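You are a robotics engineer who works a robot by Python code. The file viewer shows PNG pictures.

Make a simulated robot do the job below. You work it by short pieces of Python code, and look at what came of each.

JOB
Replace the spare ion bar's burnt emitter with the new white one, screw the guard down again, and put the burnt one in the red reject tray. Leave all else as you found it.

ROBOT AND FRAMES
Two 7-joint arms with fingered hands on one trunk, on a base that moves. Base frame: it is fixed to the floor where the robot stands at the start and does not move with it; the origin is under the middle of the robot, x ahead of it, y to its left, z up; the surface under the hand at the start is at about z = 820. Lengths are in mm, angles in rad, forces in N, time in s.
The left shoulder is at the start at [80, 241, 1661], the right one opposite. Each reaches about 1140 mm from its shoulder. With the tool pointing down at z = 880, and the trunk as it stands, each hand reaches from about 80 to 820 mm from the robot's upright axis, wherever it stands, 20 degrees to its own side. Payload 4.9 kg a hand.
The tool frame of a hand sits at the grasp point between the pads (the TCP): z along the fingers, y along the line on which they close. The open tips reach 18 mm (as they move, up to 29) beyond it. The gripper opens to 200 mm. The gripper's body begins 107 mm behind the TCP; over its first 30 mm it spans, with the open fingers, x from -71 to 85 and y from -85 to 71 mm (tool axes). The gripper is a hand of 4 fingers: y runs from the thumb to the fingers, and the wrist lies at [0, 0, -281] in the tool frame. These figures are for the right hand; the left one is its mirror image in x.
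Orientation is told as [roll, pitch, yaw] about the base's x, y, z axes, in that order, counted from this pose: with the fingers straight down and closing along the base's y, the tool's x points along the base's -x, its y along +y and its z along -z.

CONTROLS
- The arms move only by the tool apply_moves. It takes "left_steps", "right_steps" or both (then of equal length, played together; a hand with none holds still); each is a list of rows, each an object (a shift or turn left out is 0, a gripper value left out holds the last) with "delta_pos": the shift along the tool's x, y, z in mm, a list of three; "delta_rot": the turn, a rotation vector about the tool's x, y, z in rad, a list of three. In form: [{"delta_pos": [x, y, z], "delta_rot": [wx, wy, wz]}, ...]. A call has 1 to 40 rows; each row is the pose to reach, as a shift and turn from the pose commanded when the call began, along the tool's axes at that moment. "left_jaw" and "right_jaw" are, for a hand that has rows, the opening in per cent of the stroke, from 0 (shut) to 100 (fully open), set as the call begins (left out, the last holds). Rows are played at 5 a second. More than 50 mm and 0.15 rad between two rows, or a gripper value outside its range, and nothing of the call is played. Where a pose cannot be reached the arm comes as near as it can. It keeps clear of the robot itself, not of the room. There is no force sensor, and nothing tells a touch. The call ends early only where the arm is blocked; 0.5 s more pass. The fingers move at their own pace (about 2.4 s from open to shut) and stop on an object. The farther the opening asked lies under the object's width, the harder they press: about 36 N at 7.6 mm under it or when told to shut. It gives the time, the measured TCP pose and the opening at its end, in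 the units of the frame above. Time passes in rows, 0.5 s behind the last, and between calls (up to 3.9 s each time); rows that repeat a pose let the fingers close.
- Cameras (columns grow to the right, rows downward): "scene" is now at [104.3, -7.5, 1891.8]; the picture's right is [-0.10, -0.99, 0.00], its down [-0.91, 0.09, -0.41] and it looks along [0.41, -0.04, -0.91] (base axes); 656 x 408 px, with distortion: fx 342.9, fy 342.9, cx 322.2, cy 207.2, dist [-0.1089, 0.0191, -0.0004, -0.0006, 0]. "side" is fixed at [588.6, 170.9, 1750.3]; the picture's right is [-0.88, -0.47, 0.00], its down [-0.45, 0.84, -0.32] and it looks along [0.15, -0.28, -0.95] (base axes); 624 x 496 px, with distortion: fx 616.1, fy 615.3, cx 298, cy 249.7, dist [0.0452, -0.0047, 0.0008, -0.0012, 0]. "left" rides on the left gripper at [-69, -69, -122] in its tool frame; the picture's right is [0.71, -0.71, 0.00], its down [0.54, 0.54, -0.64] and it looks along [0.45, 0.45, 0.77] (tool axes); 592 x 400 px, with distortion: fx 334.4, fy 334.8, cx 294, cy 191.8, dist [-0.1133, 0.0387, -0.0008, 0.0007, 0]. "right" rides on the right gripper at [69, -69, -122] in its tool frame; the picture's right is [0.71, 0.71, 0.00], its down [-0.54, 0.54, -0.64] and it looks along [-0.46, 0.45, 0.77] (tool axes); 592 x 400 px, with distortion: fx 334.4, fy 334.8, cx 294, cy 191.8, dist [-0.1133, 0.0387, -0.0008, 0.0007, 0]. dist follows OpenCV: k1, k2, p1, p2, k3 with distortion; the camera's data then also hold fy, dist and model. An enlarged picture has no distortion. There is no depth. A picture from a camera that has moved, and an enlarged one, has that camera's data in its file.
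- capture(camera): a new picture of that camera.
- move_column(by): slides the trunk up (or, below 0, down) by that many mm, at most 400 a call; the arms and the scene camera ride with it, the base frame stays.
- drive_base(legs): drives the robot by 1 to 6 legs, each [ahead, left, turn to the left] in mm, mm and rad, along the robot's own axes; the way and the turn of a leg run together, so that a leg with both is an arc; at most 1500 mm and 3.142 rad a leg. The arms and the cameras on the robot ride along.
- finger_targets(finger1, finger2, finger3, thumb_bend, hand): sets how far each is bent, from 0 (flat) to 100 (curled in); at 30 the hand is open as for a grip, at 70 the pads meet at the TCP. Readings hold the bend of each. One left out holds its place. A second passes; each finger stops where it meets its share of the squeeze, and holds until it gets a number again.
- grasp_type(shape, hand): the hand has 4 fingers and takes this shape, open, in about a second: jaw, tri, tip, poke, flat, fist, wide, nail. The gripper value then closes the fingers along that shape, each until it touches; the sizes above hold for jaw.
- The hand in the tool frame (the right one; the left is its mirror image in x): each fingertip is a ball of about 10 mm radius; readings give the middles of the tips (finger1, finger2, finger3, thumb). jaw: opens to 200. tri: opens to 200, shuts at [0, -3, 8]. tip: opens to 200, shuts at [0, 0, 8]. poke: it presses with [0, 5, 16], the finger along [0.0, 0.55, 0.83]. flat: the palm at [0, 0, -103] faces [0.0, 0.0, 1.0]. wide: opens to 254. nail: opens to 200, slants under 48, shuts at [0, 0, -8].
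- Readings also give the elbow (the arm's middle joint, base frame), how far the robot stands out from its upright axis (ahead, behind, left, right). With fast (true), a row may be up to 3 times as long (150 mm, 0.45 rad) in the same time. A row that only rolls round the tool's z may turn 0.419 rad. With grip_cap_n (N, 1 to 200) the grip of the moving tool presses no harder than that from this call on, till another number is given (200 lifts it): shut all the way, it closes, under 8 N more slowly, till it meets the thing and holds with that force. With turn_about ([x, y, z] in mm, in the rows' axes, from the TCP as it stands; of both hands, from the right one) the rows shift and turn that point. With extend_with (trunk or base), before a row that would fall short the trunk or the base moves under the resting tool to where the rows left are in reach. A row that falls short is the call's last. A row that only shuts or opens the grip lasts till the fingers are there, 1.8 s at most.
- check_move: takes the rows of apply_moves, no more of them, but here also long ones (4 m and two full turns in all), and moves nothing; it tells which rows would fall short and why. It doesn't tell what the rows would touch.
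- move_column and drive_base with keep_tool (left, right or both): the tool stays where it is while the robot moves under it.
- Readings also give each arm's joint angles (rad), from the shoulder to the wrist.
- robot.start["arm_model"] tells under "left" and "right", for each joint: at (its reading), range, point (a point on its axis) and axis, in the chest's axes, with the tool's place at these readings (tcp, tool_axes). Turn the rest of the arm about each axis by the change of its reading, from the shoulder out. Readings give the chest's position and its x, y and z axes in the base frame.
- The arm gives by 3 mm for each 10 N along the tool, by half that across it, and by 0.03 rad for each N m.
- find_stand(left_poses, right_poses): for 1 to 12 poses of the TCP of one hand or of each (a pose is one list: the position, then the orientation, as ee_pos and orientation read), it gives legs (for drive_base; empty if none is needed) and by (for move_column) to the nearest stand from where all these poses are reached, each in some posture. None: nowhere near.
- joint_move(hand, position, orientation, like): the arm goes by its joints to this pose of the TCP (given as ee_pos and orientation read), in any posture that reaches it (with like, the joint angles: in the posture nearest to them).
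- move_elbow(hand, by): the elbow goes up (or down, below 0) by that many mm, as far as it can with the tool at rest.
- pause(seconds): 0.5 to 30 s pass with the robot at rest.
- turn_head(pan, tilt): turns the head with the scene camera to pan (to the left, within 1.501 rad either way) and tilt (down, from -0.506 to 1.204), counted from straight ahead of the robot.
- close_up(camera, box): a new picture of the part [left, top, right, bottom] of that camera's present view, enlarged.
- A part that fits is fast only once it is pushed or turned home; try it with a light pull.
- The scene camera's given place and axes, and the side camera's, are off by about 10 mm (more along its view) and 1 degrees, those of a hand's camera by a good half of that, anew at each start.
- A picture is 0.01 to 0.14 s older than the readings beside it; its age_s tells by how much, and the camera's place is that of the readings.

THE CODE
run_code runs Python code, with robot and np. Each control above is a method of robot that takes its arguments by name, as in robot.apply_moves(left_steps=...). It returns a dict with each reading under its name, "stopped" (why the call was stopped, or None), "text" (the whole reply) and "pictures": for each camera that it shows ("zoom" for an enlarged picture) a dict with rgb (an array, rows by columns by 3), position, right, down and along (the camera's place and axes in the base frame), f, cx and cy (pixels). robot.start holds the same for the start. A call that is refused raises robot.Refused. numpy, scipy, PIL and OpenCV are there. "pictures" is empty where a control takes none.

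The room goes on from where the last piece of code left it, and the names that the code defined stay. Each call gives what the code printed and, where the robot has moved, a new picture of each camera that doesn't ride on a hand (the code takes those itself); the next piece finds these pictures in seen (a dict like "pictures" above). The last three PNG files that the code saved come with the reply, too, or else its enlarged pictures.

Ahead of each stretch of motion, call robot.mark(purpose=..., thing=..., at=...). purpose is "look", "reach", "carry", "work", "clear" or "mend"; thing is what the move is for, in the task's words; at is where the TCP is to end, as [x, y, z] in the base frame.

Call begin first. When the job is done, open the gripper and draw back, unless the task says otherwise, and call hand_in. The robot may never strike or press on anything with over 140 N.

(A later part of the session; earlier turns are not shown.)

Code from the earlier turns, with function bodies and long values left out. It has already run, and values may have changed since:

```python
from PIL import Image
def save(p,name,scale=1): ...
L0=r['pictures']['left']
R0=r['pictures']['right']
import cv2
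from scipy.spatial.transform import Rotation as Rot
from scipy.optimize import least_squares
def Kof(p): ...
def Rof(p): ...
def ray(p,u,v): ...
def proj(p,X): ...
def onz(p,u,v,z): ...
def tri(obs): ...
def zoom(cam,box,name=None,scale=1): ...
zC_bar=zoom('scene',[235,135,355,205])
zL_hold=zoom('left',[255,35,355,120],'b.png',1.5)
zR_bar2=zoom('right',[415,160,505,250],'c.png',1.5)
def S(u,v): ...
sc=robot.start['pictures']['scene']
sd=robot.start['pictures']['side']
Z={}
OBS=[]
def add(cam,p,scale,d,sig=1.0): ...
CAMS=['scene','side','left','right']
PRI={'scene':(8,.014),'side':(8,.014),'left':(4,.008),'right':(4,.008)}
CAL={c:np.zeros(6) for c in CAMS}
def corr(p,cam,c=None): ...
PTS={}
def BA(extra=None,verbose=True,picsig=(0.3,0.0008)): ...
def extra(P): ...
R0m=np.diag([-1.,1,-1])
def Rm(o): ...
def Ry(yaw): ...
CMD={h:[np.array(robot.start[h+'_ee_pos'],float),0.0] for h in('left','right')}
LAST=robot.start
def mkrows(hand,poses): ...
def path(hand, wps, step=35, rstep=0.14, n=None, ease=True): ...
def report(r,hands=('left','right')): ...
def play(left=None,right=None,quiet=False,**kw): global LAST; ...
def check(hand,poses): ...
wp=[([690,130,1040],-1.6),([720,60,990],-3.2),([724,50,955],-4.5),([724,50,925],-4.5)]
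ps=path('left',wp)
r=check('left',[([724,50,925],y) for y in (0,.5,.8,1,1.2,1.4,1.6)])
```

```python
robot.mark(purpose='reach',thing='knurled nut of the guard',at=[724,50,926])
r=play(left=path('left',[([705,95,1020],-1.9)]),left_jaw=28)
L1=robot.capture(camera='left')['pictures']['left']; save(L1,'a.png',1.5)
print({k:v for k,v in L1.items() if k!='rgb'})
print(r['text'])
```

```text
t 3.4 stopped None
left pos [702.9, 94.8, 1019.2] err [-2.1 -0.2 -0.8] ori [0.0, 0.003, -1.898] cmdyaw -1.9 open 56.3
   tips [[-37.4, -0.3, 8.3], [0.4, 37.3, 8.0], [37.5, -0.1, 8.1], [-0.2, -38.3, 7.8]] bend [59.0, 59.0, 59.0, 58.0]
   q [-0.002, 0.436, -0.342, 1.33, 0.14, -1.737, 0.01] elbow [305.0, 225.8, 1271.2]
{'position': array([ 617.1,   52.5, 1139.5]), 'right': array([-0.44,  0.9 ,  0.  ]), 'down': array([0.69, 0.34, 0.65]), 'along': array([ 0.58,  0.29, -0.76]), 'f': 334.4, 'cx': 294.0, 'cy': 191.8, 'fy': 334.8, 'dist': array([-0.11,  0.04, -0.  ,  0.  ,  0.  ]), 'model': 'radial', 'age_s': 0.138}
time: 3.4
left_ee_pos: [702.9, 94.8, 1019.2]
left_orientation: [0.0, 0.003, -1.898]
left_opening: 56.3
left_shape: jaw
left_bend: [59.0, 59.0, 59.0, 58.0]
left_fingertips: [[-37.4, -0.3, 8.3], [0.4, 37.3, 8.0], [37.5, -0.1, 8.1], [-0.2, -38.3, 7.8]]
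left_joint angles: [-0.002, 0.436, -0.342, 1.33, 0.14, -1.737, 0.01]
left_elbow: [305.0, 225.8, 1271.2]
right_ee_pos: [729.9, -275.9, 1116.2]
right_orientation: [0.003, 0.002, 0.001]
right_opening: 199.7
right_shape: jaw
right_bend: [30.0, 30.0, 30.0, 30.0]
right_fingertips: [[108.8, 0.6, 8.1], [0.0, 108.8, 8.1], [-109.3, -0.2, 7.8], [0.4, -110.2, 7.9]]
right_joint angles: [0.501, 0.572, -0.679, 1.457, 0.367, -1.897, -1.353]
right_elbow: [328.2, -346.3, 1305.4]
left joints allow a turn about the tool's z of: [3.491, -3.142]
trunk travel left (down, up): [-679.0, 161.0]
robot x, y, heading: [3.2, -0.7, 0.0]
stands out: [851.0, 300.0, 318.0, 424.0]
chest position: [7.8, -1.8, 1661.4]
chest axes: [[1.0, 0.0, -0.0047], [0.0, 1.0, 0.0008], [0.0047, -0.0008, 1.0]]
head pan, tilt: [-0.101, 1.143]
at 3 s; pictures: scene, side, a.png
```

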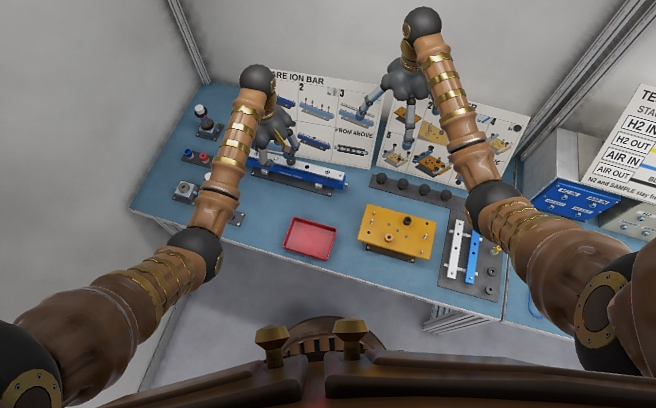

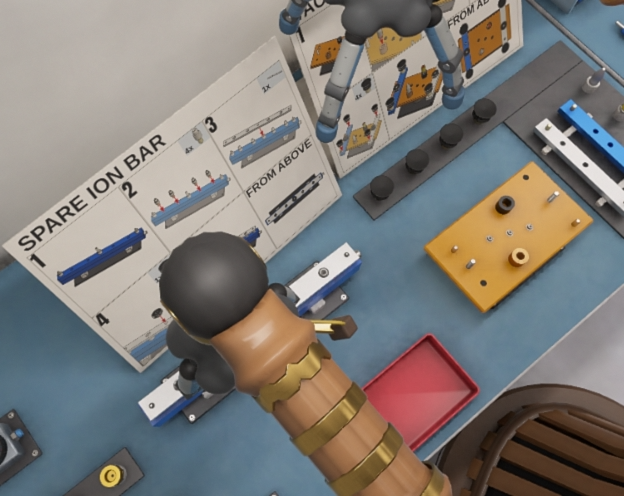

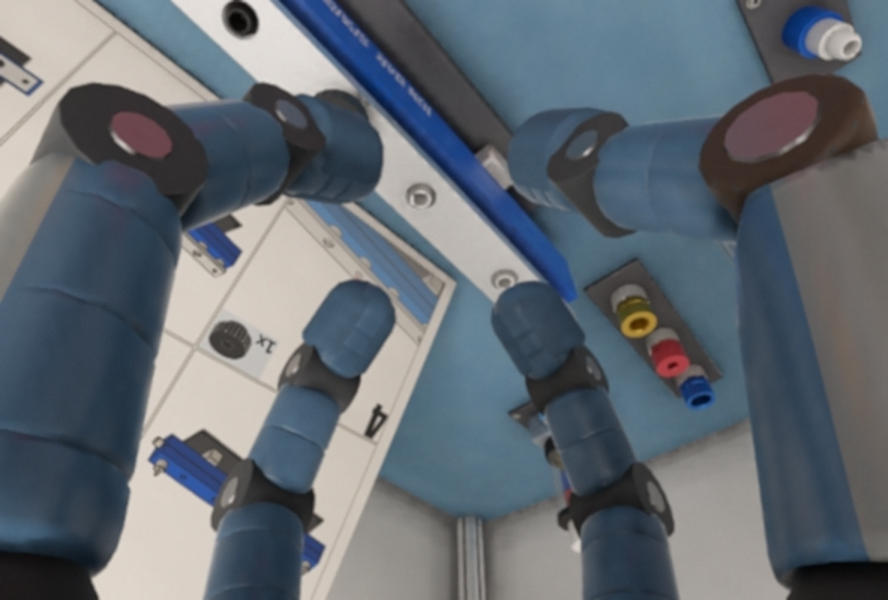

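```python
def zat(cam,pic,X,half=30,name=None,scale=1):
    uv=proj(corr(pic,cam),X)[0]; H,W=pic['rgb'].shape[:2]
    hw=half*W/H
    l=min(max(uv[0]-hw,0),W-2*hw); t=min(max(uv[1]-half,0),H-2*half)
    return zoom(cam,[l,t,l+2*hw,t+2*half],name,scale)
def sheet(items,name,cols=2):
    # items: (pic,cam,[names]) drawn with predicted points
    ims=[]
    for p,cam,ns in items:
        im=np.ascontiguousarray(p['rgb']).astype(np.uint8).copy()
        for n in ns:
            u,v=proj(corr(p,cam),PTS[n] if isinstance(n,str) else n)[0]
            if abs(u)<5000 and abs(v)<5000: cv2.drawMarker(im,(int(round(u)),int(round(v))),(0,255,0),cv2.MARKER_CROSS,7,1)
            print(n,round(u,1),round(v,1))
        ims.append(im)
    h=max(i.shape[0] for i in ims); w=max(i.shape[1] for i in ims)
    rows=(len(ims)+cols-1)//cols; out=np.zeros((rows*h,cols*w,3),np.uint8)
    for k,i in enumerate(ims): out[k//cols*h:k//cols*h+i.shape[0],k%cols*w:k%cols*w+i.shape[1]]=i
    Image.fromarray(out).save(name)
Z['l1a']=zat('left',L1,PTS['h3'],34); Z['l1b']=zoom('left',[250,105,385,205]); Z['l1c']=zoom('left',[485,0,592,72])
sheet([(Z['l1a'],'left',['h3'])],'a.png',1);sheet([(Z['l1b'],'left',['h2'])],'b.png',1);sheet([(Z['l1c'],'left',['new','k1','k4'])],'c.png',1)
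```

```text
h3 303.9 136.0
h2 140.1 122.6
new 414.0 199.6
k1 85.8 44.9
k4 204.3 353.2
at 3 s; pictures: a.png, b.png, c.png
```

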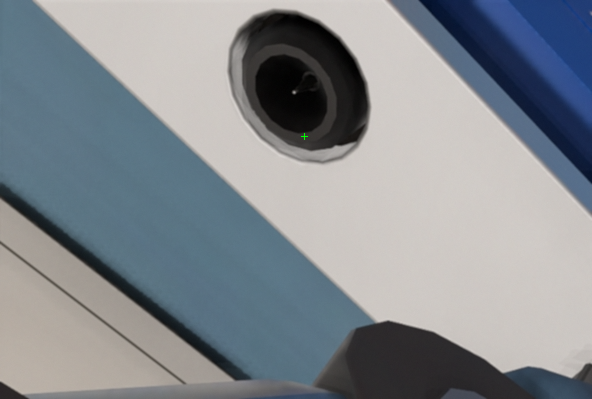

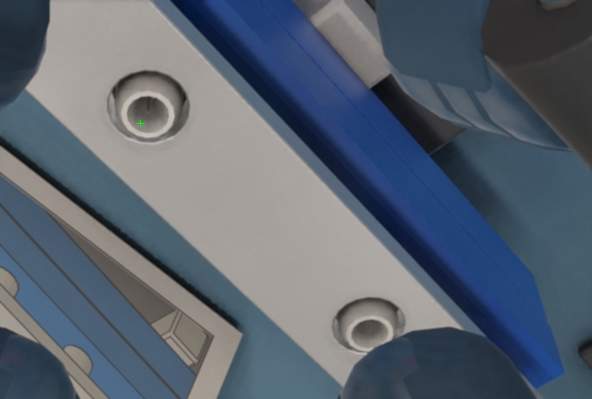

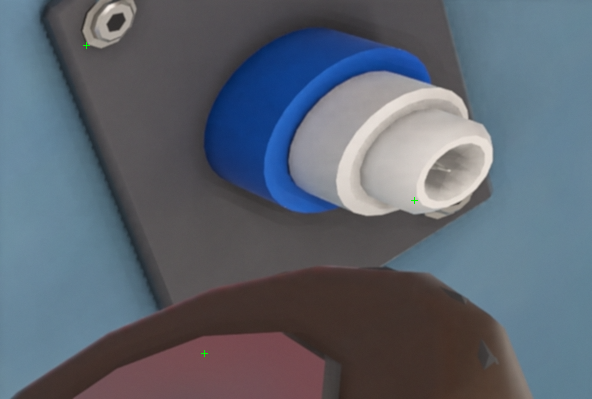

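```python
add('left',Z['l1a'],1,{'h3':(299.5,86)},1.5)
add('left',Z['l1b'],1,{'h2':(148,107)},1.5)
add('left',Z['l1c'],1,{'new':(455,172),'k1':(114,22)},1.5)
BA(extra)
```

```text
side {}
side {}
side {}
scene {}
scene {}
right {}
right {}
left {}
scene {}
side {}
scene {}
left {}
left {}
left {}
cost 16.269458306121155
scene [-6.6  -3.32 13.51] [  1.78 -10.82   0.36] +- [5.79 5.59 6.36] [4.93 5.07 4.42]
side [-2.33  1.46 -0.79] [ -0.4   0.3 -13.4] +- [4.38 4.2  4.89] [4.59 5.11 4.71]
left [-1.15  3.36 12.62] [ 5.31 -0.64 -7.9 ] +- [1.63 2.35 2.76] [4.74 5.16 4.54]
right [ -1.13  -0.93 -12.11] [-4.57 -2.43  4.  ] +- [2.92 2.82 3.84] [4.1 4.9 5.4]
bBR [ 667.91 -125.55  889.53] [1.49 1.77 3.75]
bFR [ 635.18 -111.8   889.52] [1.4  1.65 3.75]
bdTL [ 991.37  131.16 1080.6 ] [ 8.53  2.63 13.08]
bdTR [ 852.72 -256.73 1095.58] [ 5.6   7.35 11.14]
gBL [804.47 211.31 912.81] [1.6  1.19 3.62]
gBR [ 667.06 -119.47  912.77] [1.44 1.71 3.62]
gFL [777.42 222.   912.8 ] [1.47 1.11 3.62]
gFR [ 639.96 -108.46  912.79] [1.38 1.62 3.62]
h2 [743.41 102.03 912.82] [1.18 0.88 3.63]
h3 [701.24   0.77 912.82] [1.14 1.09 3.62]
h4 [674.46 -63.64 912.82] [1.26 1.4  3.62]
k1 [590.15 232.18 828.26] [0.69 0.83 3.98]
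k2 [557.   245.88 828.24] [0.86 0.97 3.99]
k3 [582.18 306.56 828.25] [1.05 1.29 3.99]
k4 [615.35 292.81 828.23] [0.98 1.18 3.99]
new [586.22 269.61 869.42] [0.89 1.   3.8 ]
nut [722.28  51.33 928.61] [1.13 0.95 3.58]
pinL [786.68 205.93 912.81] [1.5  1.11 3.62]
pinR [ 658.03 -103.2   912.83] [1.37 1.61 3.62]
sBL [807.75 169.91 829.31] [1.8  1.7  4.08]
sBR [698.24 -92.89 829.33] [1.51 1.67 4.07]
sFL [746.61 195.24 829.32] [1.38 1.01 4.08]
sFR [637.34 -67.63 829.3 ] [1.29 1.44 4.07]
at 3 s; pictures: none, as the robot has not moved
```

```python
def tool(r,h): return np.array(r[h+'_ee_pos']),Rm(r[h+'_orientation'])
def tipsW(r,h):
    p,R=tool(r,h); return np.array(r[h+'_fingertips'])@R.T+p
def sphere_outline(q,C,rad,n=40):
    v=C-np.array(q['position']); d=np.linalg.norm(v); v=v/d
    a=np.cross(v,[0.3,0.2,1]);a/=np.linalg.norm(a);b=np.cross(v,a); t=np.linspace(0,2*np.pi,n)
    rr=rad*np.sqrt(1-(rad/d)**2); c=C-v*rad**2/d
    return proj(q,c+rr*(np.outer(np.cos(t),a)+np.outer(np.sin(t),b)))
def draw(p,curves,name,scale=2):
    im=cv2.resize(np.ascontiguousarray(p['rgb']).astype(np.uint8),None,fx=scale,fy=scale,interpolation=cv2.INTER_CUBIC)
    for c,col in curves:
        c=np.atleast_2d(c)
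        if np.abs(c).max()>1e4: continue
        pts=np.round(((c+.5)*scale-.5)*16).astype(np.int32)
        if len(c)==1: cv2.drawMarker(im,tuple(int(x) for x in pts[0]//16),col,cv2.MARKER_CROSS,9,1)
        else: cv2.polylines(im,[pts],False,col,1,cv2.LINE_AA,4)
    Image.fromarray(im).save(name)
r1=LAST
Z['l1t']=zoom('left',[175,50,425,270])
for p,rr,nm,cam in ((Z['l1t'],r1,'a.png','left'),(L0,robot.start,'b.png','left'),(R0,robot.start,'c.png','right')):
    cs=[]
    for C in tipsW(rr,cam):
        cs+=[(sphere_outline(p,C,10),(255,0,0)),(sphere_outline(corr(p,cam),C,10),(0,255,0))]
    draw(p,cs,nm)
```

```text
at 3 s; pictures: a.png, b.png, c.png
```

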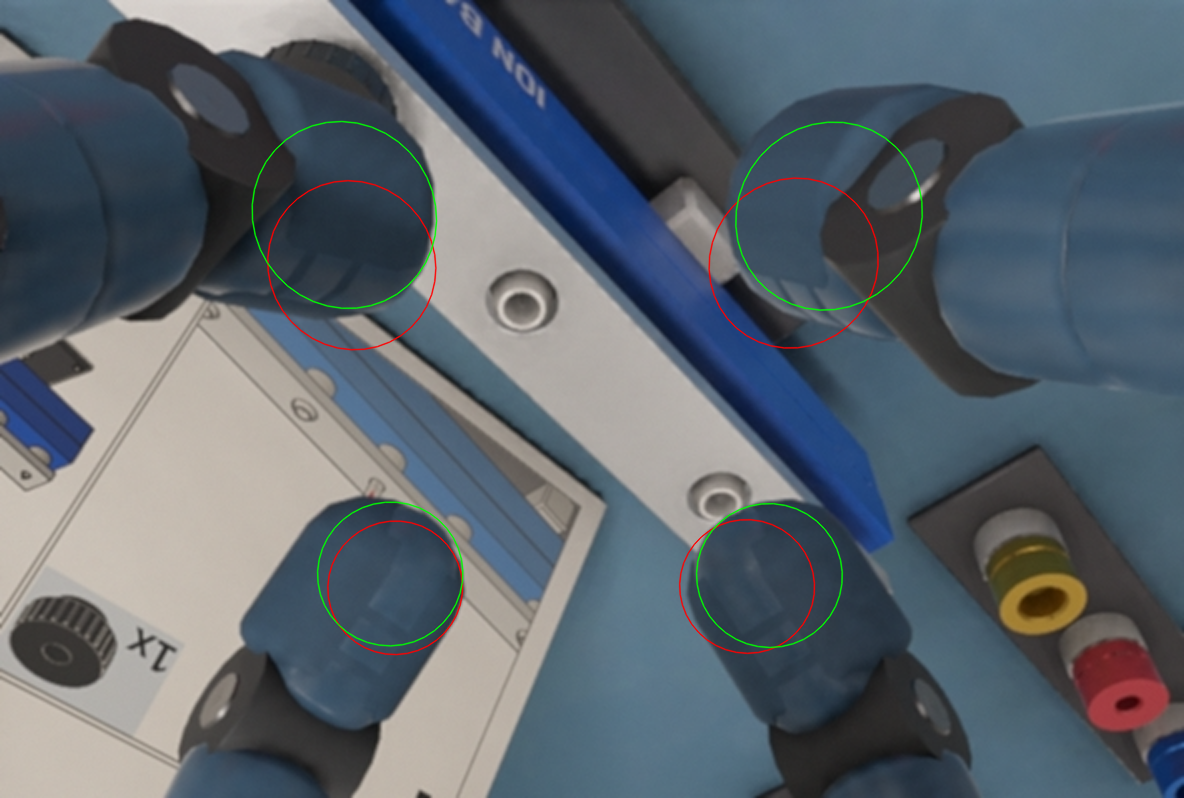

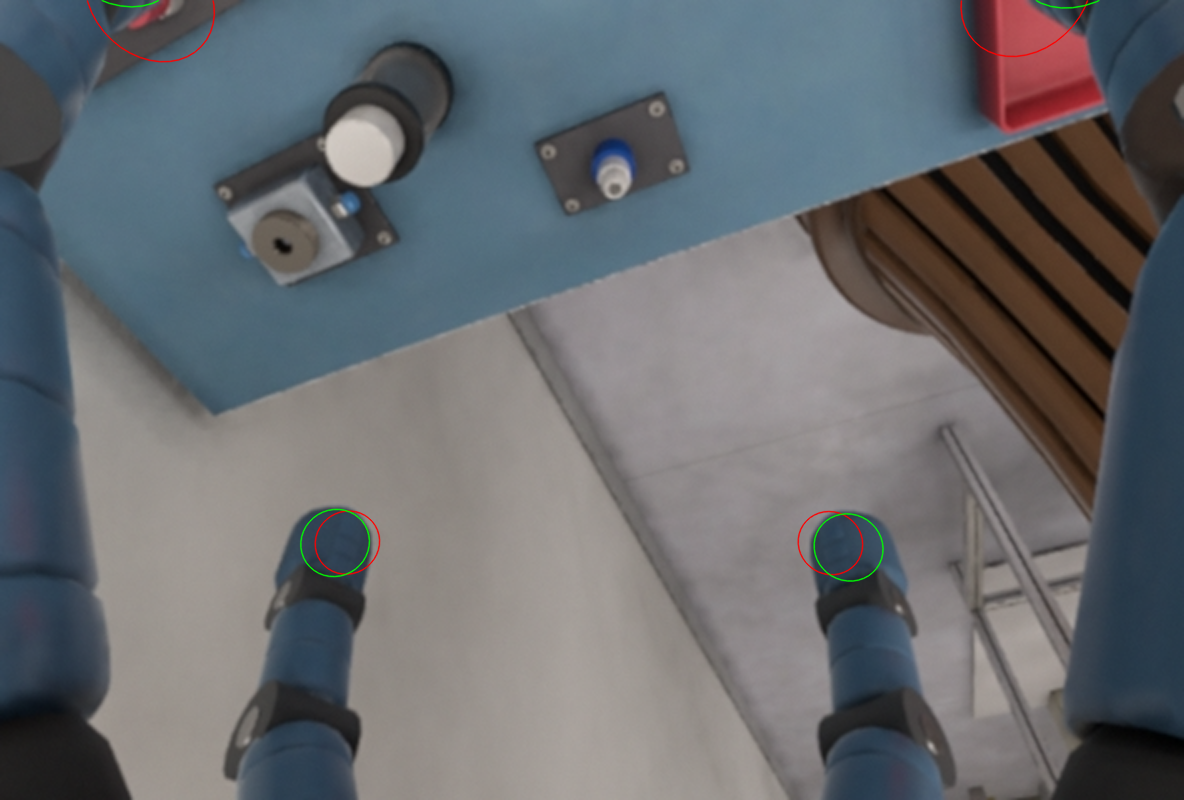

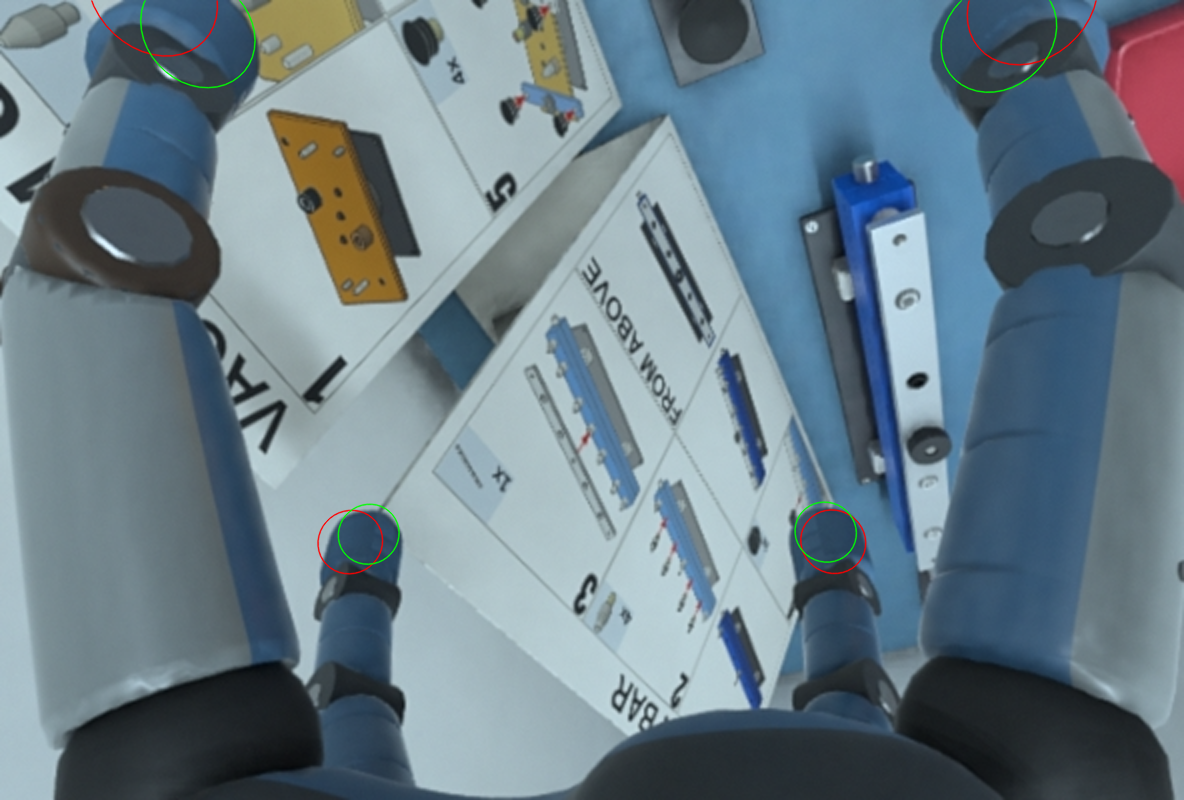

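```python
FIX={}
def addtip(cam,p,scale,rr,idx,uv,sig):
    n='tip%d'%len(FIX); FIX[n]=tipsW(rr,cam)[idx]; PTS[n]=FIX[n].copy(); add(cam,p,scale,{n:uv},sig)
def neartip(cam,p,scale,rr,uv,sig):
    q=proj(corr(p,cam),tipsW(rr,cam))*scale; i=int(np.argmin(np.linalg.norm(q-np.array(uv),axis=1))); addtip(cam,p,scale,rr,i,uv,sig)
neartip('left',L0,2,robot.start,(336,542),1.5);neartip('left',L0,2,robot.start,(846,545),1.5)
neartip('left',Z['l1t'],2,r1,(386,573),3);neartip('left',Z['l1t'],2,r1,(765,574),3)
neartip('left',Z['l1t'],2,r1,(339,216),5);neartip('left',Z['l1t'],2,r1,(827,218),5)
neartip('right',R0,2,robot.start,(368,538),1.5);neartip('right',R0,2,robot.start,(824,536),1.5)
neartip('right',R0,2,robot.start,(197,30),3);neartip('right',R0,2,robot.start,(994,36),3)
extra0=extra
def extra1(P):
    r=extra0(P)
    for n,x in FIX.items(): r+=list((P[n]-x)/0.4)
    return r
BA(extra1)
r2=play(left=path('left',[([724,52,965],-3.5)]))
L2=robot.capture(camera='left')['pictures']['left']; save(L2,'a.png',1.5)
Z['l2a']=zat('left',L2,PTS['nut'],40); sheet([(Z['l2a'],'left',['nut'])],'b.png',1)
```

```text
side {}
side {}
side {}
scene {}
scene {}
right {}
right {}
left {}
scene {}
side {}
scene {}
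left {}
left {}
left {}
left {}
left {}
right {}
cost 18.645748947574603
scene [-6.26 -3.24 14.01] [  1.75 -11.3    0.9 ] +- [5.5  5.34 2.47] [4.75 4.76 2.36]
side [-2.9   1.05 -0.61] [ -1.12   1.1  -13.03] +- [4.04 3.88 1.9 ] [4.38 4.75 2.53]
left [-0.66  3.34 12.36] [ 4.92 -1.95 -7.99] +- [0.89 0.8  0.86] [3.22 3.71 2.16]
right [ -0.99  -1.68 -11.29] [-5.2  -1.48  6.06] +- [0.98 0.98 1.  ] [3.04 2.9  3.37]
bBR [ 667.61 -125.34  889.66] [0.77 0.56 1.18]
bFR [ 634.94 -111.57  889.66] [0.73 0.54 1.17]
bdTL [ 991.28  131.03 1080.47] [ 8.16  2.01 12.62]
bdTR [ 852.54 -256.74 1095.25] [ 5.14  6.84 10.69]
gBL [804.37 211.31 912.86] [0.8  0.78 1.06]
gBR [ 666.8  -119.29  912.82] [0.71 0.52 1.04]
gFL [777.34 222.01 912.85] [0.75 0.75 1.06]
gFR [ 639.74 -108.26  912.84] [0.68 0.54 1.05]
h2 [743.28 102.13 912.87] [0.61 0.47 1.06]
h3 [701.05   0.88 912.87] [0.59 0.4  1.04]
h4 [674.24 -63.49 912.87] [0.64 0.47 1.05]
k1 [590.14 232.25 828.42] [0.5  0.55 1.39]
k2 [556.99 245.97 828.4 ] [0.62 0.61 1.4 ]
k3 [582.21 306.66 828.41] [0.72 0.77 1.41]
k4 [615.38 292.89 828.39] [0.67 0.73 1.41]
new [586.21 269.65 869.59] [0.59 0.62 1.26]
nut [722.13  51.41 928.61] [0.59 0.45 1.1 ]
pinL [786.59 205.95 912.86] [0.76 0.74 1.06]
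pinR [ 657.8  -103.01  912.88] [0.68 0.51 1.05]
sBL [807.5  169.95 829.57] [1.11 1.43 1.42]
sBR [697.88 -92.65 829.59] [0.91 0.56 1.4 ]
sFL [746.42 195.3  829.58] [0.84 0.78 1.42]
sFR [637.05 -67.39 829.56] [0.78 0.54 1.41]
tip0 [ 635.72  346.38 1081.71] [0.38 0.39 0.38]
tip1 [ 526.03  236.81 1081.67] [0.39 0.38 0.39]
tip2 [ 738.38   83.15 1011.2 ] [0.38 0.37 0.39]
tip3 [ 714.86  130.34 1011.19] [0.38 0.38 0.39]
tip4 [ 690.61   59.46 1010.79] [0.38 0.38 0.4 ]
tip5 [ 666.55  106.98 1011.41] [0.38 0.38 0.4 ]
tip6 [ 839.39 -275.81 1108.33] [0.39 0.39 0.39]
tip7 [ 730.07 -166.96 1108.39] [0.39 0.39 0.39]
tip8 [ 729.7  -386.01 1108.25] [0.39 0.39 0.4 ]
tip9 [ 621.31 -275.35 1108.38] [0.39 0.39 0.4 ]
t 6.9 stopped None
left pos [720.4, 53.4, 963.9] err [-3.6  1.4 -1.1] ori [0.002, -0.005, 2.783] cmdyaw 2.783 open 56.3
   tips [[-37.4, -0.3, 8.3], [0.4, 37.3, 8.0], [37.5, -0.1, 8.1], [-0.2, -38.3, 7.8]] bend [59.0, 59.0, 59.0, 58.0]
   q [0.07, 0.557, -0.637, 1.08, 0.319, -1.546, -1.447] elbow [343.9, 235.1, 1298.9]
nut 299.5 203.0
at 7 s; pictures: scene, side, a.png, b.png
```

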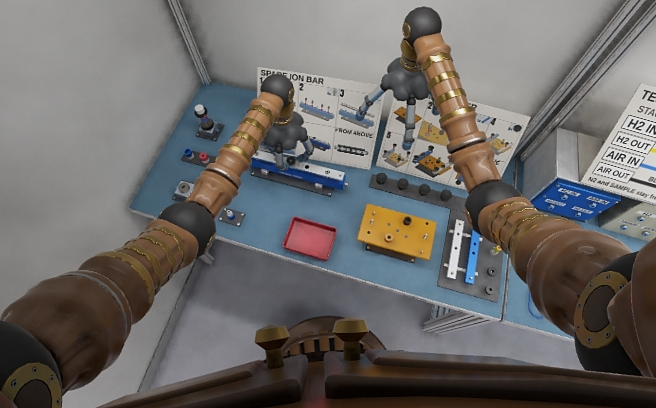

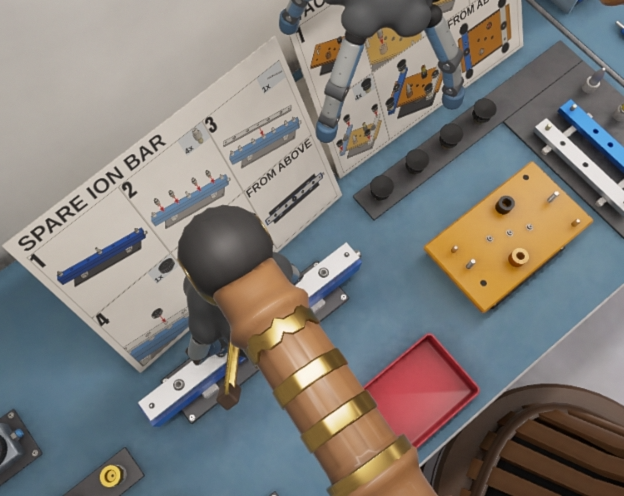

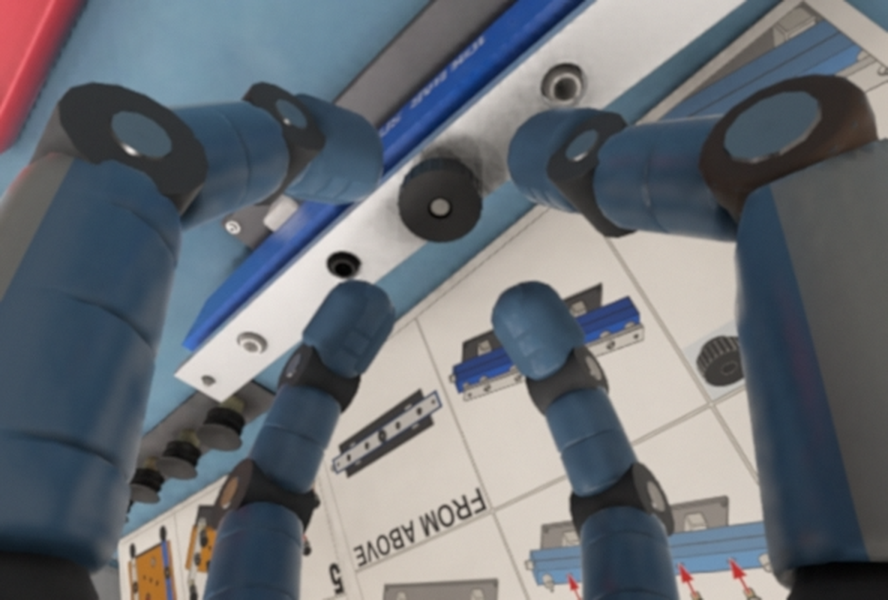

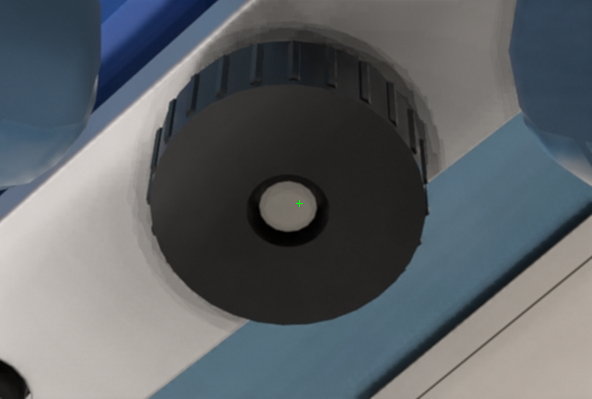

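```python
add('left',Z['l2a'],1,{'nut':(288,210)},1.5)
Z['l2b']=zoom('left',[105,185,235,272]); Z['l2c']=zat('left',L2,PTS['h2'],34); Z['l2d']=zoom('left',[135,130,255,210])
sheet([(Z['l2b'],'left',['h4','pinR','gBR','gFR'])],'a.png',1);sheet([(Z['l2c'],'left',['h2'])],'b.png',1);sheet([(Z['l2d'],'left',['h3','sFR'])],'c.png',1)
```

```text
h4 307.0 189.1
pinR 172.1 300.3
gBR 208.9 364.1
gFR 64.5 289.3
h2 293.4 209.5
h3 481.1 228.7
sFR 110.2 109.2
at 7 s; pictures: a.png, b.png, c.png
```

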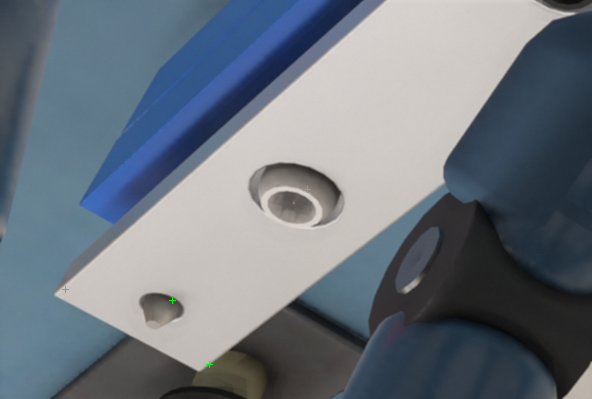

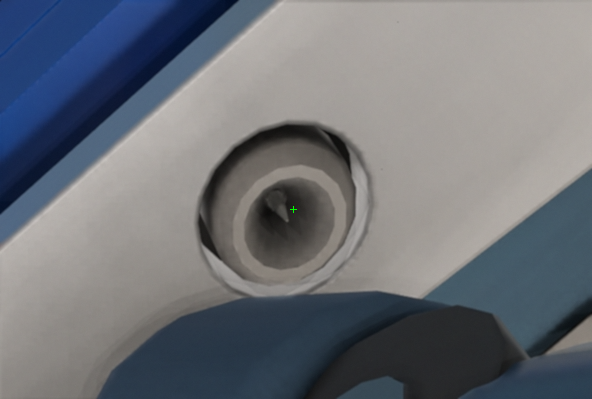

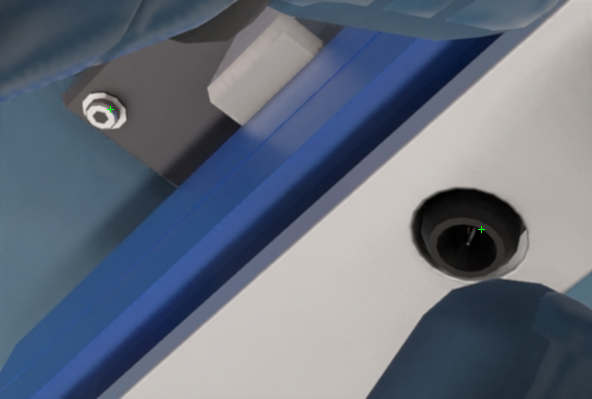

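```python
add('left',Z['l2b'],1,{'h4':(297,195.5),'pinR':(161.5,308),'gBR':(200,372),'gFR':(55,294),'bFR':(80,204)},1.3)
add('left',Z['l2c'],1,{'h2':(285,210)},1.5)
add('left',Z['l2d'],1,{'h3':(470,235.5),'sFR':(101,117)},1.5)
def BA2(**k):
    import io,contextlib
    b=io.StringIO()
    with contextlib.redirect_stdout(b): BA(extra1,**k)
    print('\n'.join(l for l in b.getvalue().split('\n') if not l.endswith('{}') and not l.startswith('tip')))
BA2(picsig=(0.5,0.0015))
def circ(c,rad,dz=0,n=48):
    t=np.linspace(0,2*np.pi,n); return np.array(c)+np.c_[rad*np.cos(t),rad*np.sin(t),np.full(n,dz)]
for nm,p,cam in(('a.png',Z['l2a'],'left'),('b.png',zR_bar2,'right'),('c.png',Z['c_R'],'scene')):
    q=corr(p,cam); draw(p,[(proj(q,circ(PTS['nut'],r_,dz)),(0,255,0)) for r_,dz in((14.5,0),(4.3,0),(14.5,-10),(14.5,-12))],nm)
```

```text
cost 23.85649358411687
scene [-7.56 -1.65 14.41] [  3.17 -10.21   1.07] +- [5.24 4.89 2.53] [4.35 4.54 2.31]
side [-3.34  2.89 -0.5 ] [  0.86   2.08 -12.85] +- [3.18 3.1  1.88] [3.51 3.75 2.43]
left [-0.09  3.51 12.77] [ 6.78 -3.1  -7.69] +- [0.66 0.68 0.67] [2.46 2.81 2.05]
right [ -1.14  -1.62 -11.37] [-5.16  0.13  6.77] +- [1.02 1.03 1.06] [3.11 2.8  3.29]
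bBR [ 667.18 -125.15  890.27] [0.66 0.55 0.99]
bFR [ 634.52 -111.38  890.23] [0.61 0.53 0.96]
bdTL [ 990.19  131.16 1081.26] [ 8.11  1.94 12.57]
bdTR [ 851.96 -256.45 1095.72] [ 5.08  6.82 10.59]
gBL [803.75 211.05 913.58] [0.68 0.72 0.91]
gBR [ 666.36 -119.18  913.57] [0.6  0.51 0.89]
gFL [776.78 221.75 913.58] [0.65 0.69 0.9 ]
gFR [ 639.31 -108.03  913.44] [0.58 0.53 0.9 ]
h2 [742.76 102.17 913.58] [0.47 0.41 0.91]
h3 [700.55   0.98 913.65] [0.45 0.38 0.88]
h4 [673.76 -63.38 913.6 ] [0.52 0.45 0.88]
k1 [590.11 232.09 828.55] [0.56 0.62 1.27]
k2 [557.06 245.83 828.52] [0.66 0.67 1.28]
k3 [582.29 306.44 828.53] [0.73 0.81 1.29]
k4 [615.41 292.66 828.51] [0.68 0.77 1.29]
new [586.23 269.5  869.64] [0.61 0.67 1.19]
nut [721.6   51.37 929.55] [0.45 0.41 0.9 ]
pinL [786.   205.71 913.58] [0.65 0.69 0.91]
pinR [ 657.3  -102.92  913.66] [0.57 0.5  0.89]
sBL [806.67 169.73 830.77] [0.92 1.29 1.13]
sBR [697.32 -92.63 830.77] [0.74 0.53 1.11]
sFL [745.86 194.91 830.78] [0.69 0.69 1.12]
sFR [636.63 -67.4  830.78] [0.6  0.52 1.1 ]
at 7 s; pictures: a.png, b.png, c.png
```

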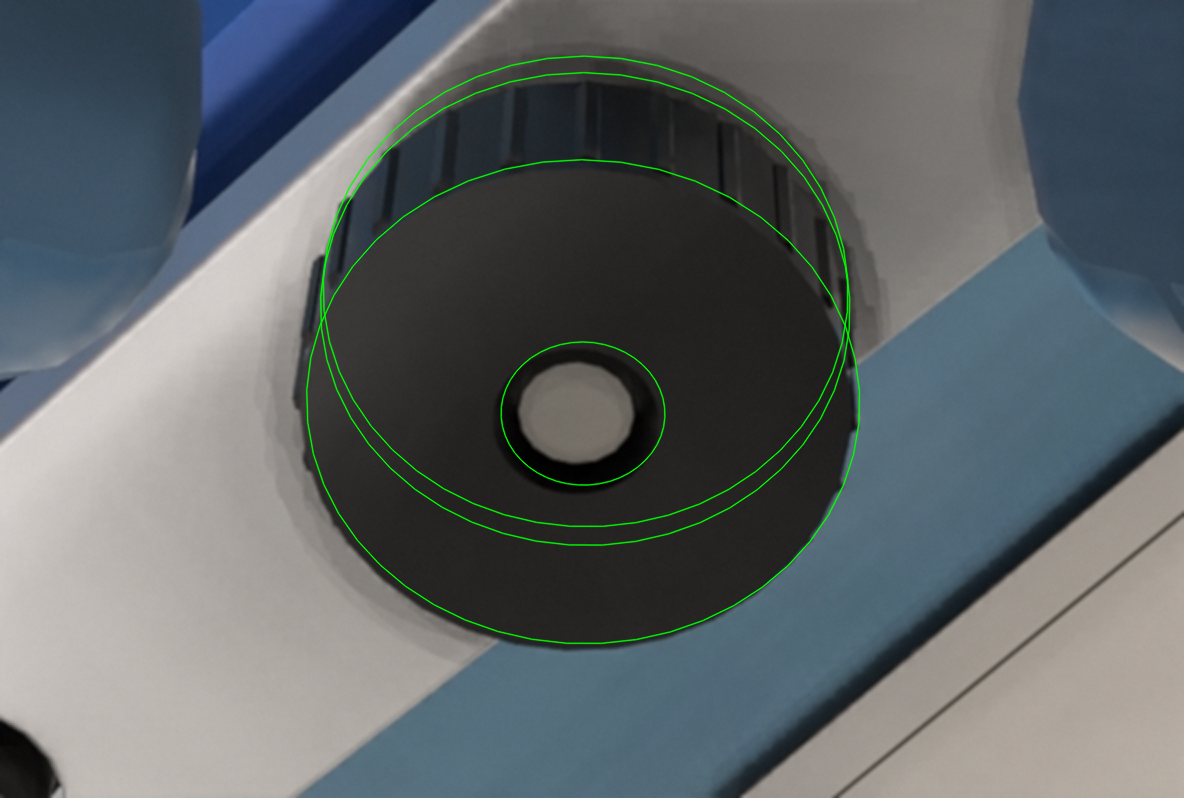

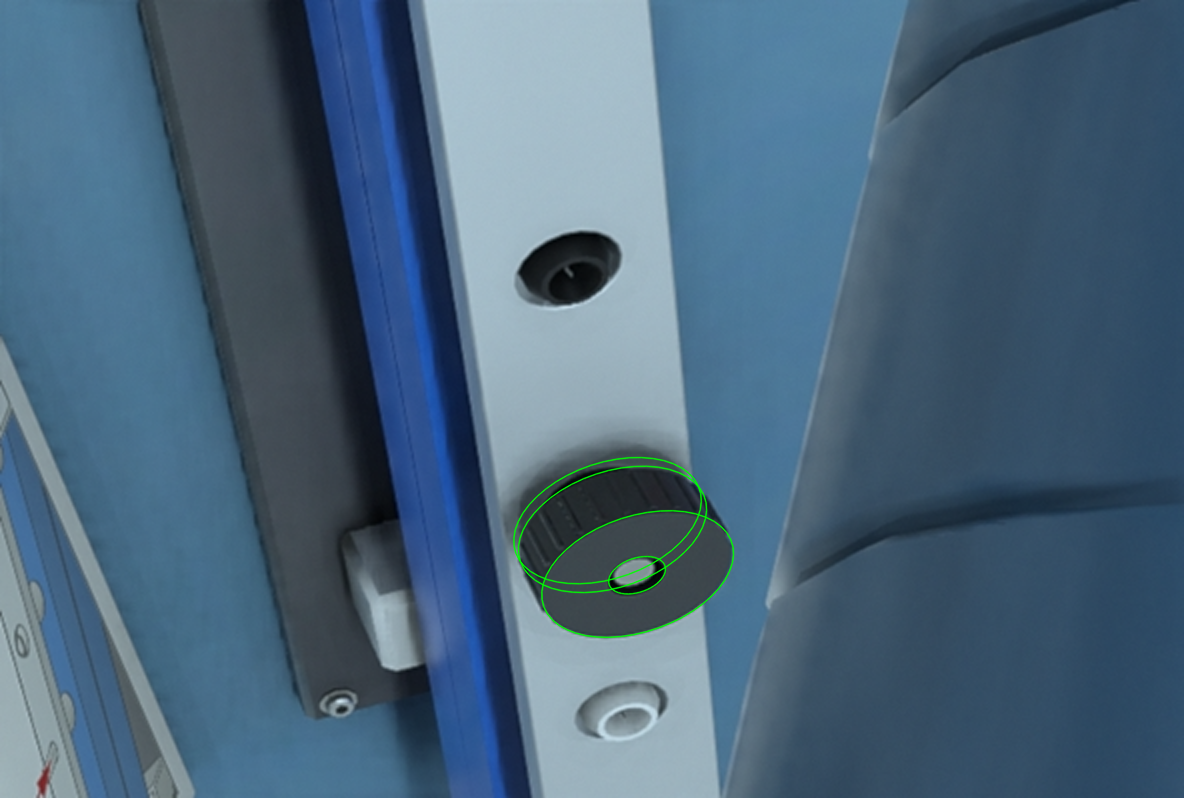

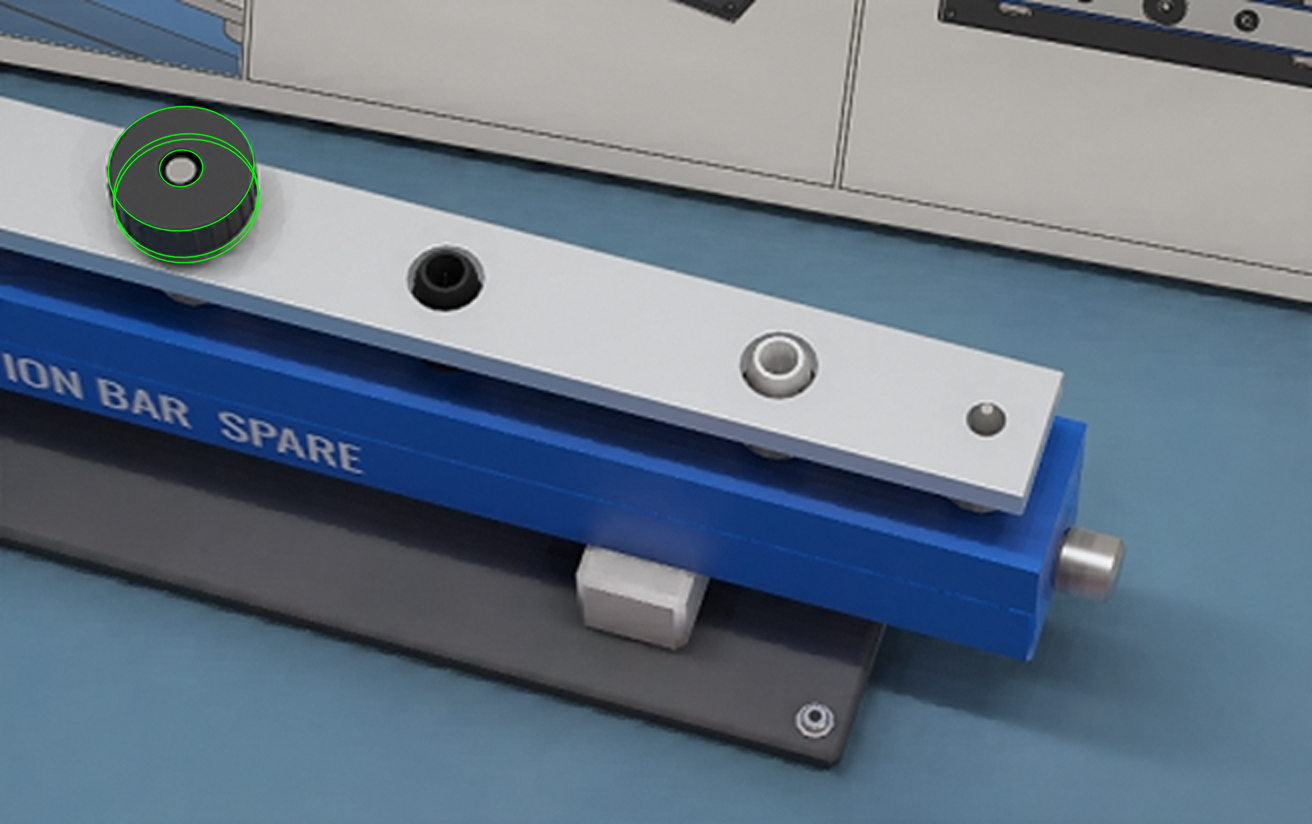

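```python
r3=play(left=path('left',[([724.3,50.5,945],-4.4),([724.3,50.5,934.3],-4.75)]),left_jaw=22)
L3=robot.capture(camera='left')['pictures']['left']
Z['l3a']=zat('left',L3,PTS['nut'],70); q=corr(Z['l3a'],'left')
draw(Z['l3a'],[(proj(q,circ(PTS['nut'],r_,dz)),(0,255,0)) for r_,dz in((14.5,0),(4.3,0),(14.5,-10))]+[(sphere_outline(q,C,10),(255,0,0)) for C in tipsW(r3,'left')],'a.png')
print(tipsW(r3,'left')); print(r3['text'])
```

```text
t 9.3 stopped None
left pos [722.4, 51.5, 933.8] err [-1.9  1.  -0.5] ori [0.003, -0.004, 1.534] cmdyaw 1.533 open 44.6
   tips [[-31.6, -0.1, 7.6], [-0.2, 33.1, 8.0], [31.9, -0.1, 7.7], [0.5, -32.5, 7.9]] bend [61.0, 61.0, 61.0, 61.0]
   q [0.152, 0.634, -0.908, 0.976, 0.489, -1.421, -2.609] elbow [365.2, 249.2, 1316.7]
[[723.64  83.11 926.33]
 [689.31  52.95 925.9 ]
 [721.3   19.65 925.97]
 [754.84  49.84 925.8 ]]
time: 9.3
left_ee_pos: [722.4, 51.5, 933.8]
left_orientation: [0.003, -0.004, 1.534]
left_opening: 44.6
left_shape: jaw
left_bend: [61.0, 61.0, 61.0, 61.0]
left_fingertips: [[-31.6, -0.1, 7.6], [-0.2, 33.1, 8.0], [31.9, -0.1, 7.7], [0.5, -32.5, 7.9]]
left_joint angles: [0.152, 0.634, -0.908, 0.976, 0.489, -1.421, -2.609]
left_elbow: [365.2, 249.2, 1316.7]
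right_ee_pos: [730.2, -275.9, 1116.0]
right_orientation: [0.001, 0.002, 0.001]
right_opening: 199.7
right_shape: jaw
right_bend: [30.0, 30.0, 30.0, 30.0]
right_fingertips: [[108.8, 0.6, 8.1], [0.0, 108.8, 8.1], [-109.3, -0.2, 7.8], [0.4, -110.2, 7.9]]
right_joint angles: [0.503, 0.571, -0.679, 1.457, 0.367, -1.897, -1.353]
right_elbow: [327.4, -347.9, 1301.6]
left joints allow a turn about the tool's z of: [0.524, -5.934]
trunk travel left (down, up): [-679.0, 161.0]
robot x, y, heading: [3.2, -0.7, 0.0]
stands out: [852.0, 300.0, 342.0, 424.0]
chest position: [7.7, -2.3, 1661.9]
chest axes: [[1.0, 0.0, -0.005], [0.0, 1.0, 0.0008], [0.005, -0.0008, 1.0]]
head pan, tilt: [-0.101, 1.143]
at 9 s; pictures: scene, side, a.png
```

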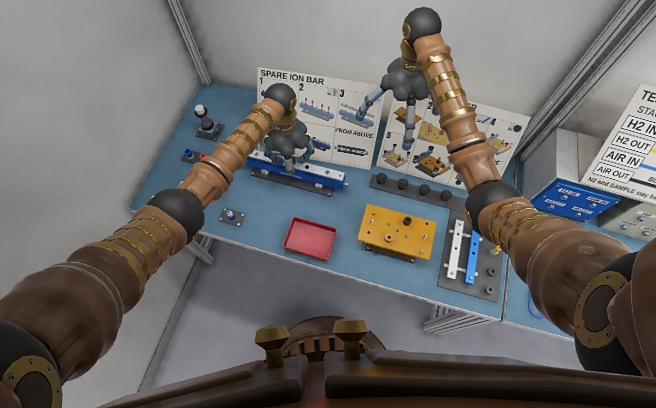

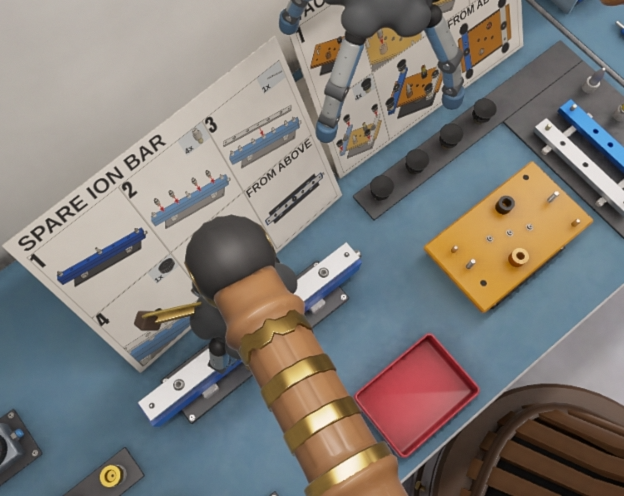

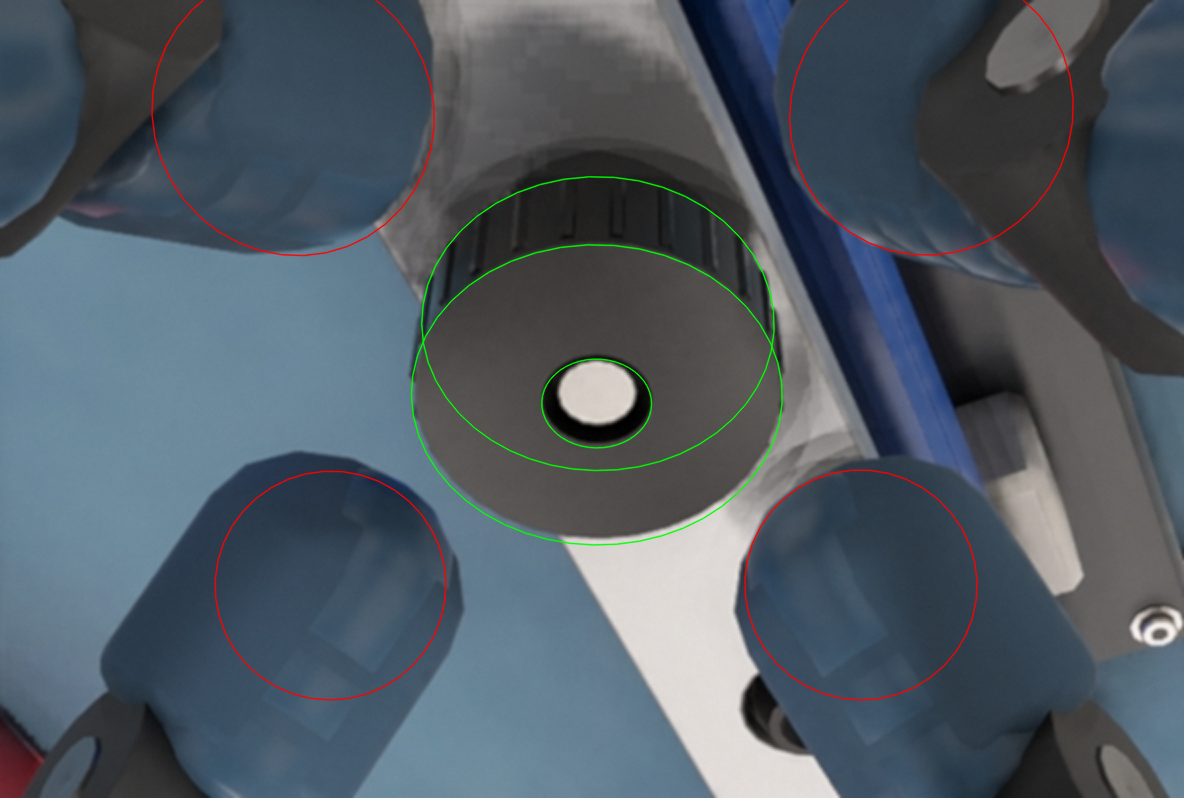

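```python
NUTC=np.array([723.5,50.4,933.7])
r=play(left=[(NUTC,-4.75)]*3,left_jaw=0)
print(tipsW(r,'left'),tipsW(r,'left').mean(0))
Lg=robot.capture(camera='left')['pictures']['left']
BOXN=[205,125,385,247]
Z['g0']=zoom('left',BOXN,'a.png')
def roll(hand,dyaw,dz=0,rate=0.4):
    p,y=CMD[hand]; n=int(np.ceil(abs(dyaw)/rate))+1
    w=np.ones(n); w[0]=w[-1]=.5; t=np.cumsum(w)/w.sum()
    return [(p+np.array([0,0,dz*a]),y+dyaw*a) for a in t]
robot.mark(purpose='work',thing='unscrew the knurled nut',at=[722,51,935])
try:
    r=play(left=roll('left',2.7,0.6))
except robot.Refused as e:
    print('refused',e); r=play(left=roll('left',2.7,0))
print(tipsW(r,'left').mean(0))
Z['g1']=zoom('left',BOXN,'b.png')
```

```text
t 10.4 stopped None
left pos [720.3, 50.7, 934.6] err [-3.2  0.3  0.9] ori [0.004, -0.003, 1.537] cmdyaw 1.533 open 22.9
   tips [[-20.7, -0.1, 8.8], [-0.8, 22.1, 9.0], [22.9, 0.0, 9.0], [0.0, -22.4, 8.5]] bend [65.0, 65.0, 64.0, 65.0]
   q [0.154, 0.632, -0.908, 0.979, 0.487, -1.422, -2.608] elbow [363.1, 249.7, 1317.0]
[[721.07  71.41 925.86]
 [698.2   52.27 925.69]
 [719.49  27.84 925.53]
 [742.65  49.97 926.01]] [720.35  50.37 925.77]
t 12.4 stopped None
left pos [719.8, 51.0, 934.0] err [-3.7  0.6 -0.3] ori [0.003, 0.003, -2.043] cmdyaw -2.05 open 24.1
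   tips [[-19.4, -0.2, 6.8], [-0.3, 20.9, 8.2], [20.9, 1.1, 7.9], [0.0, -19.7, 7.6]] bend [67.0, 66.0, 66.0, 65.0]
   q [-0.089, 0.522, -0.372, 0.991, 0.18, -1.477, -0.073] elbow [334.8, 201.3, 1294.9]
[720.43  51.04 926.38]
at 12 s; pictures: scene, side, a.png, b.png
```

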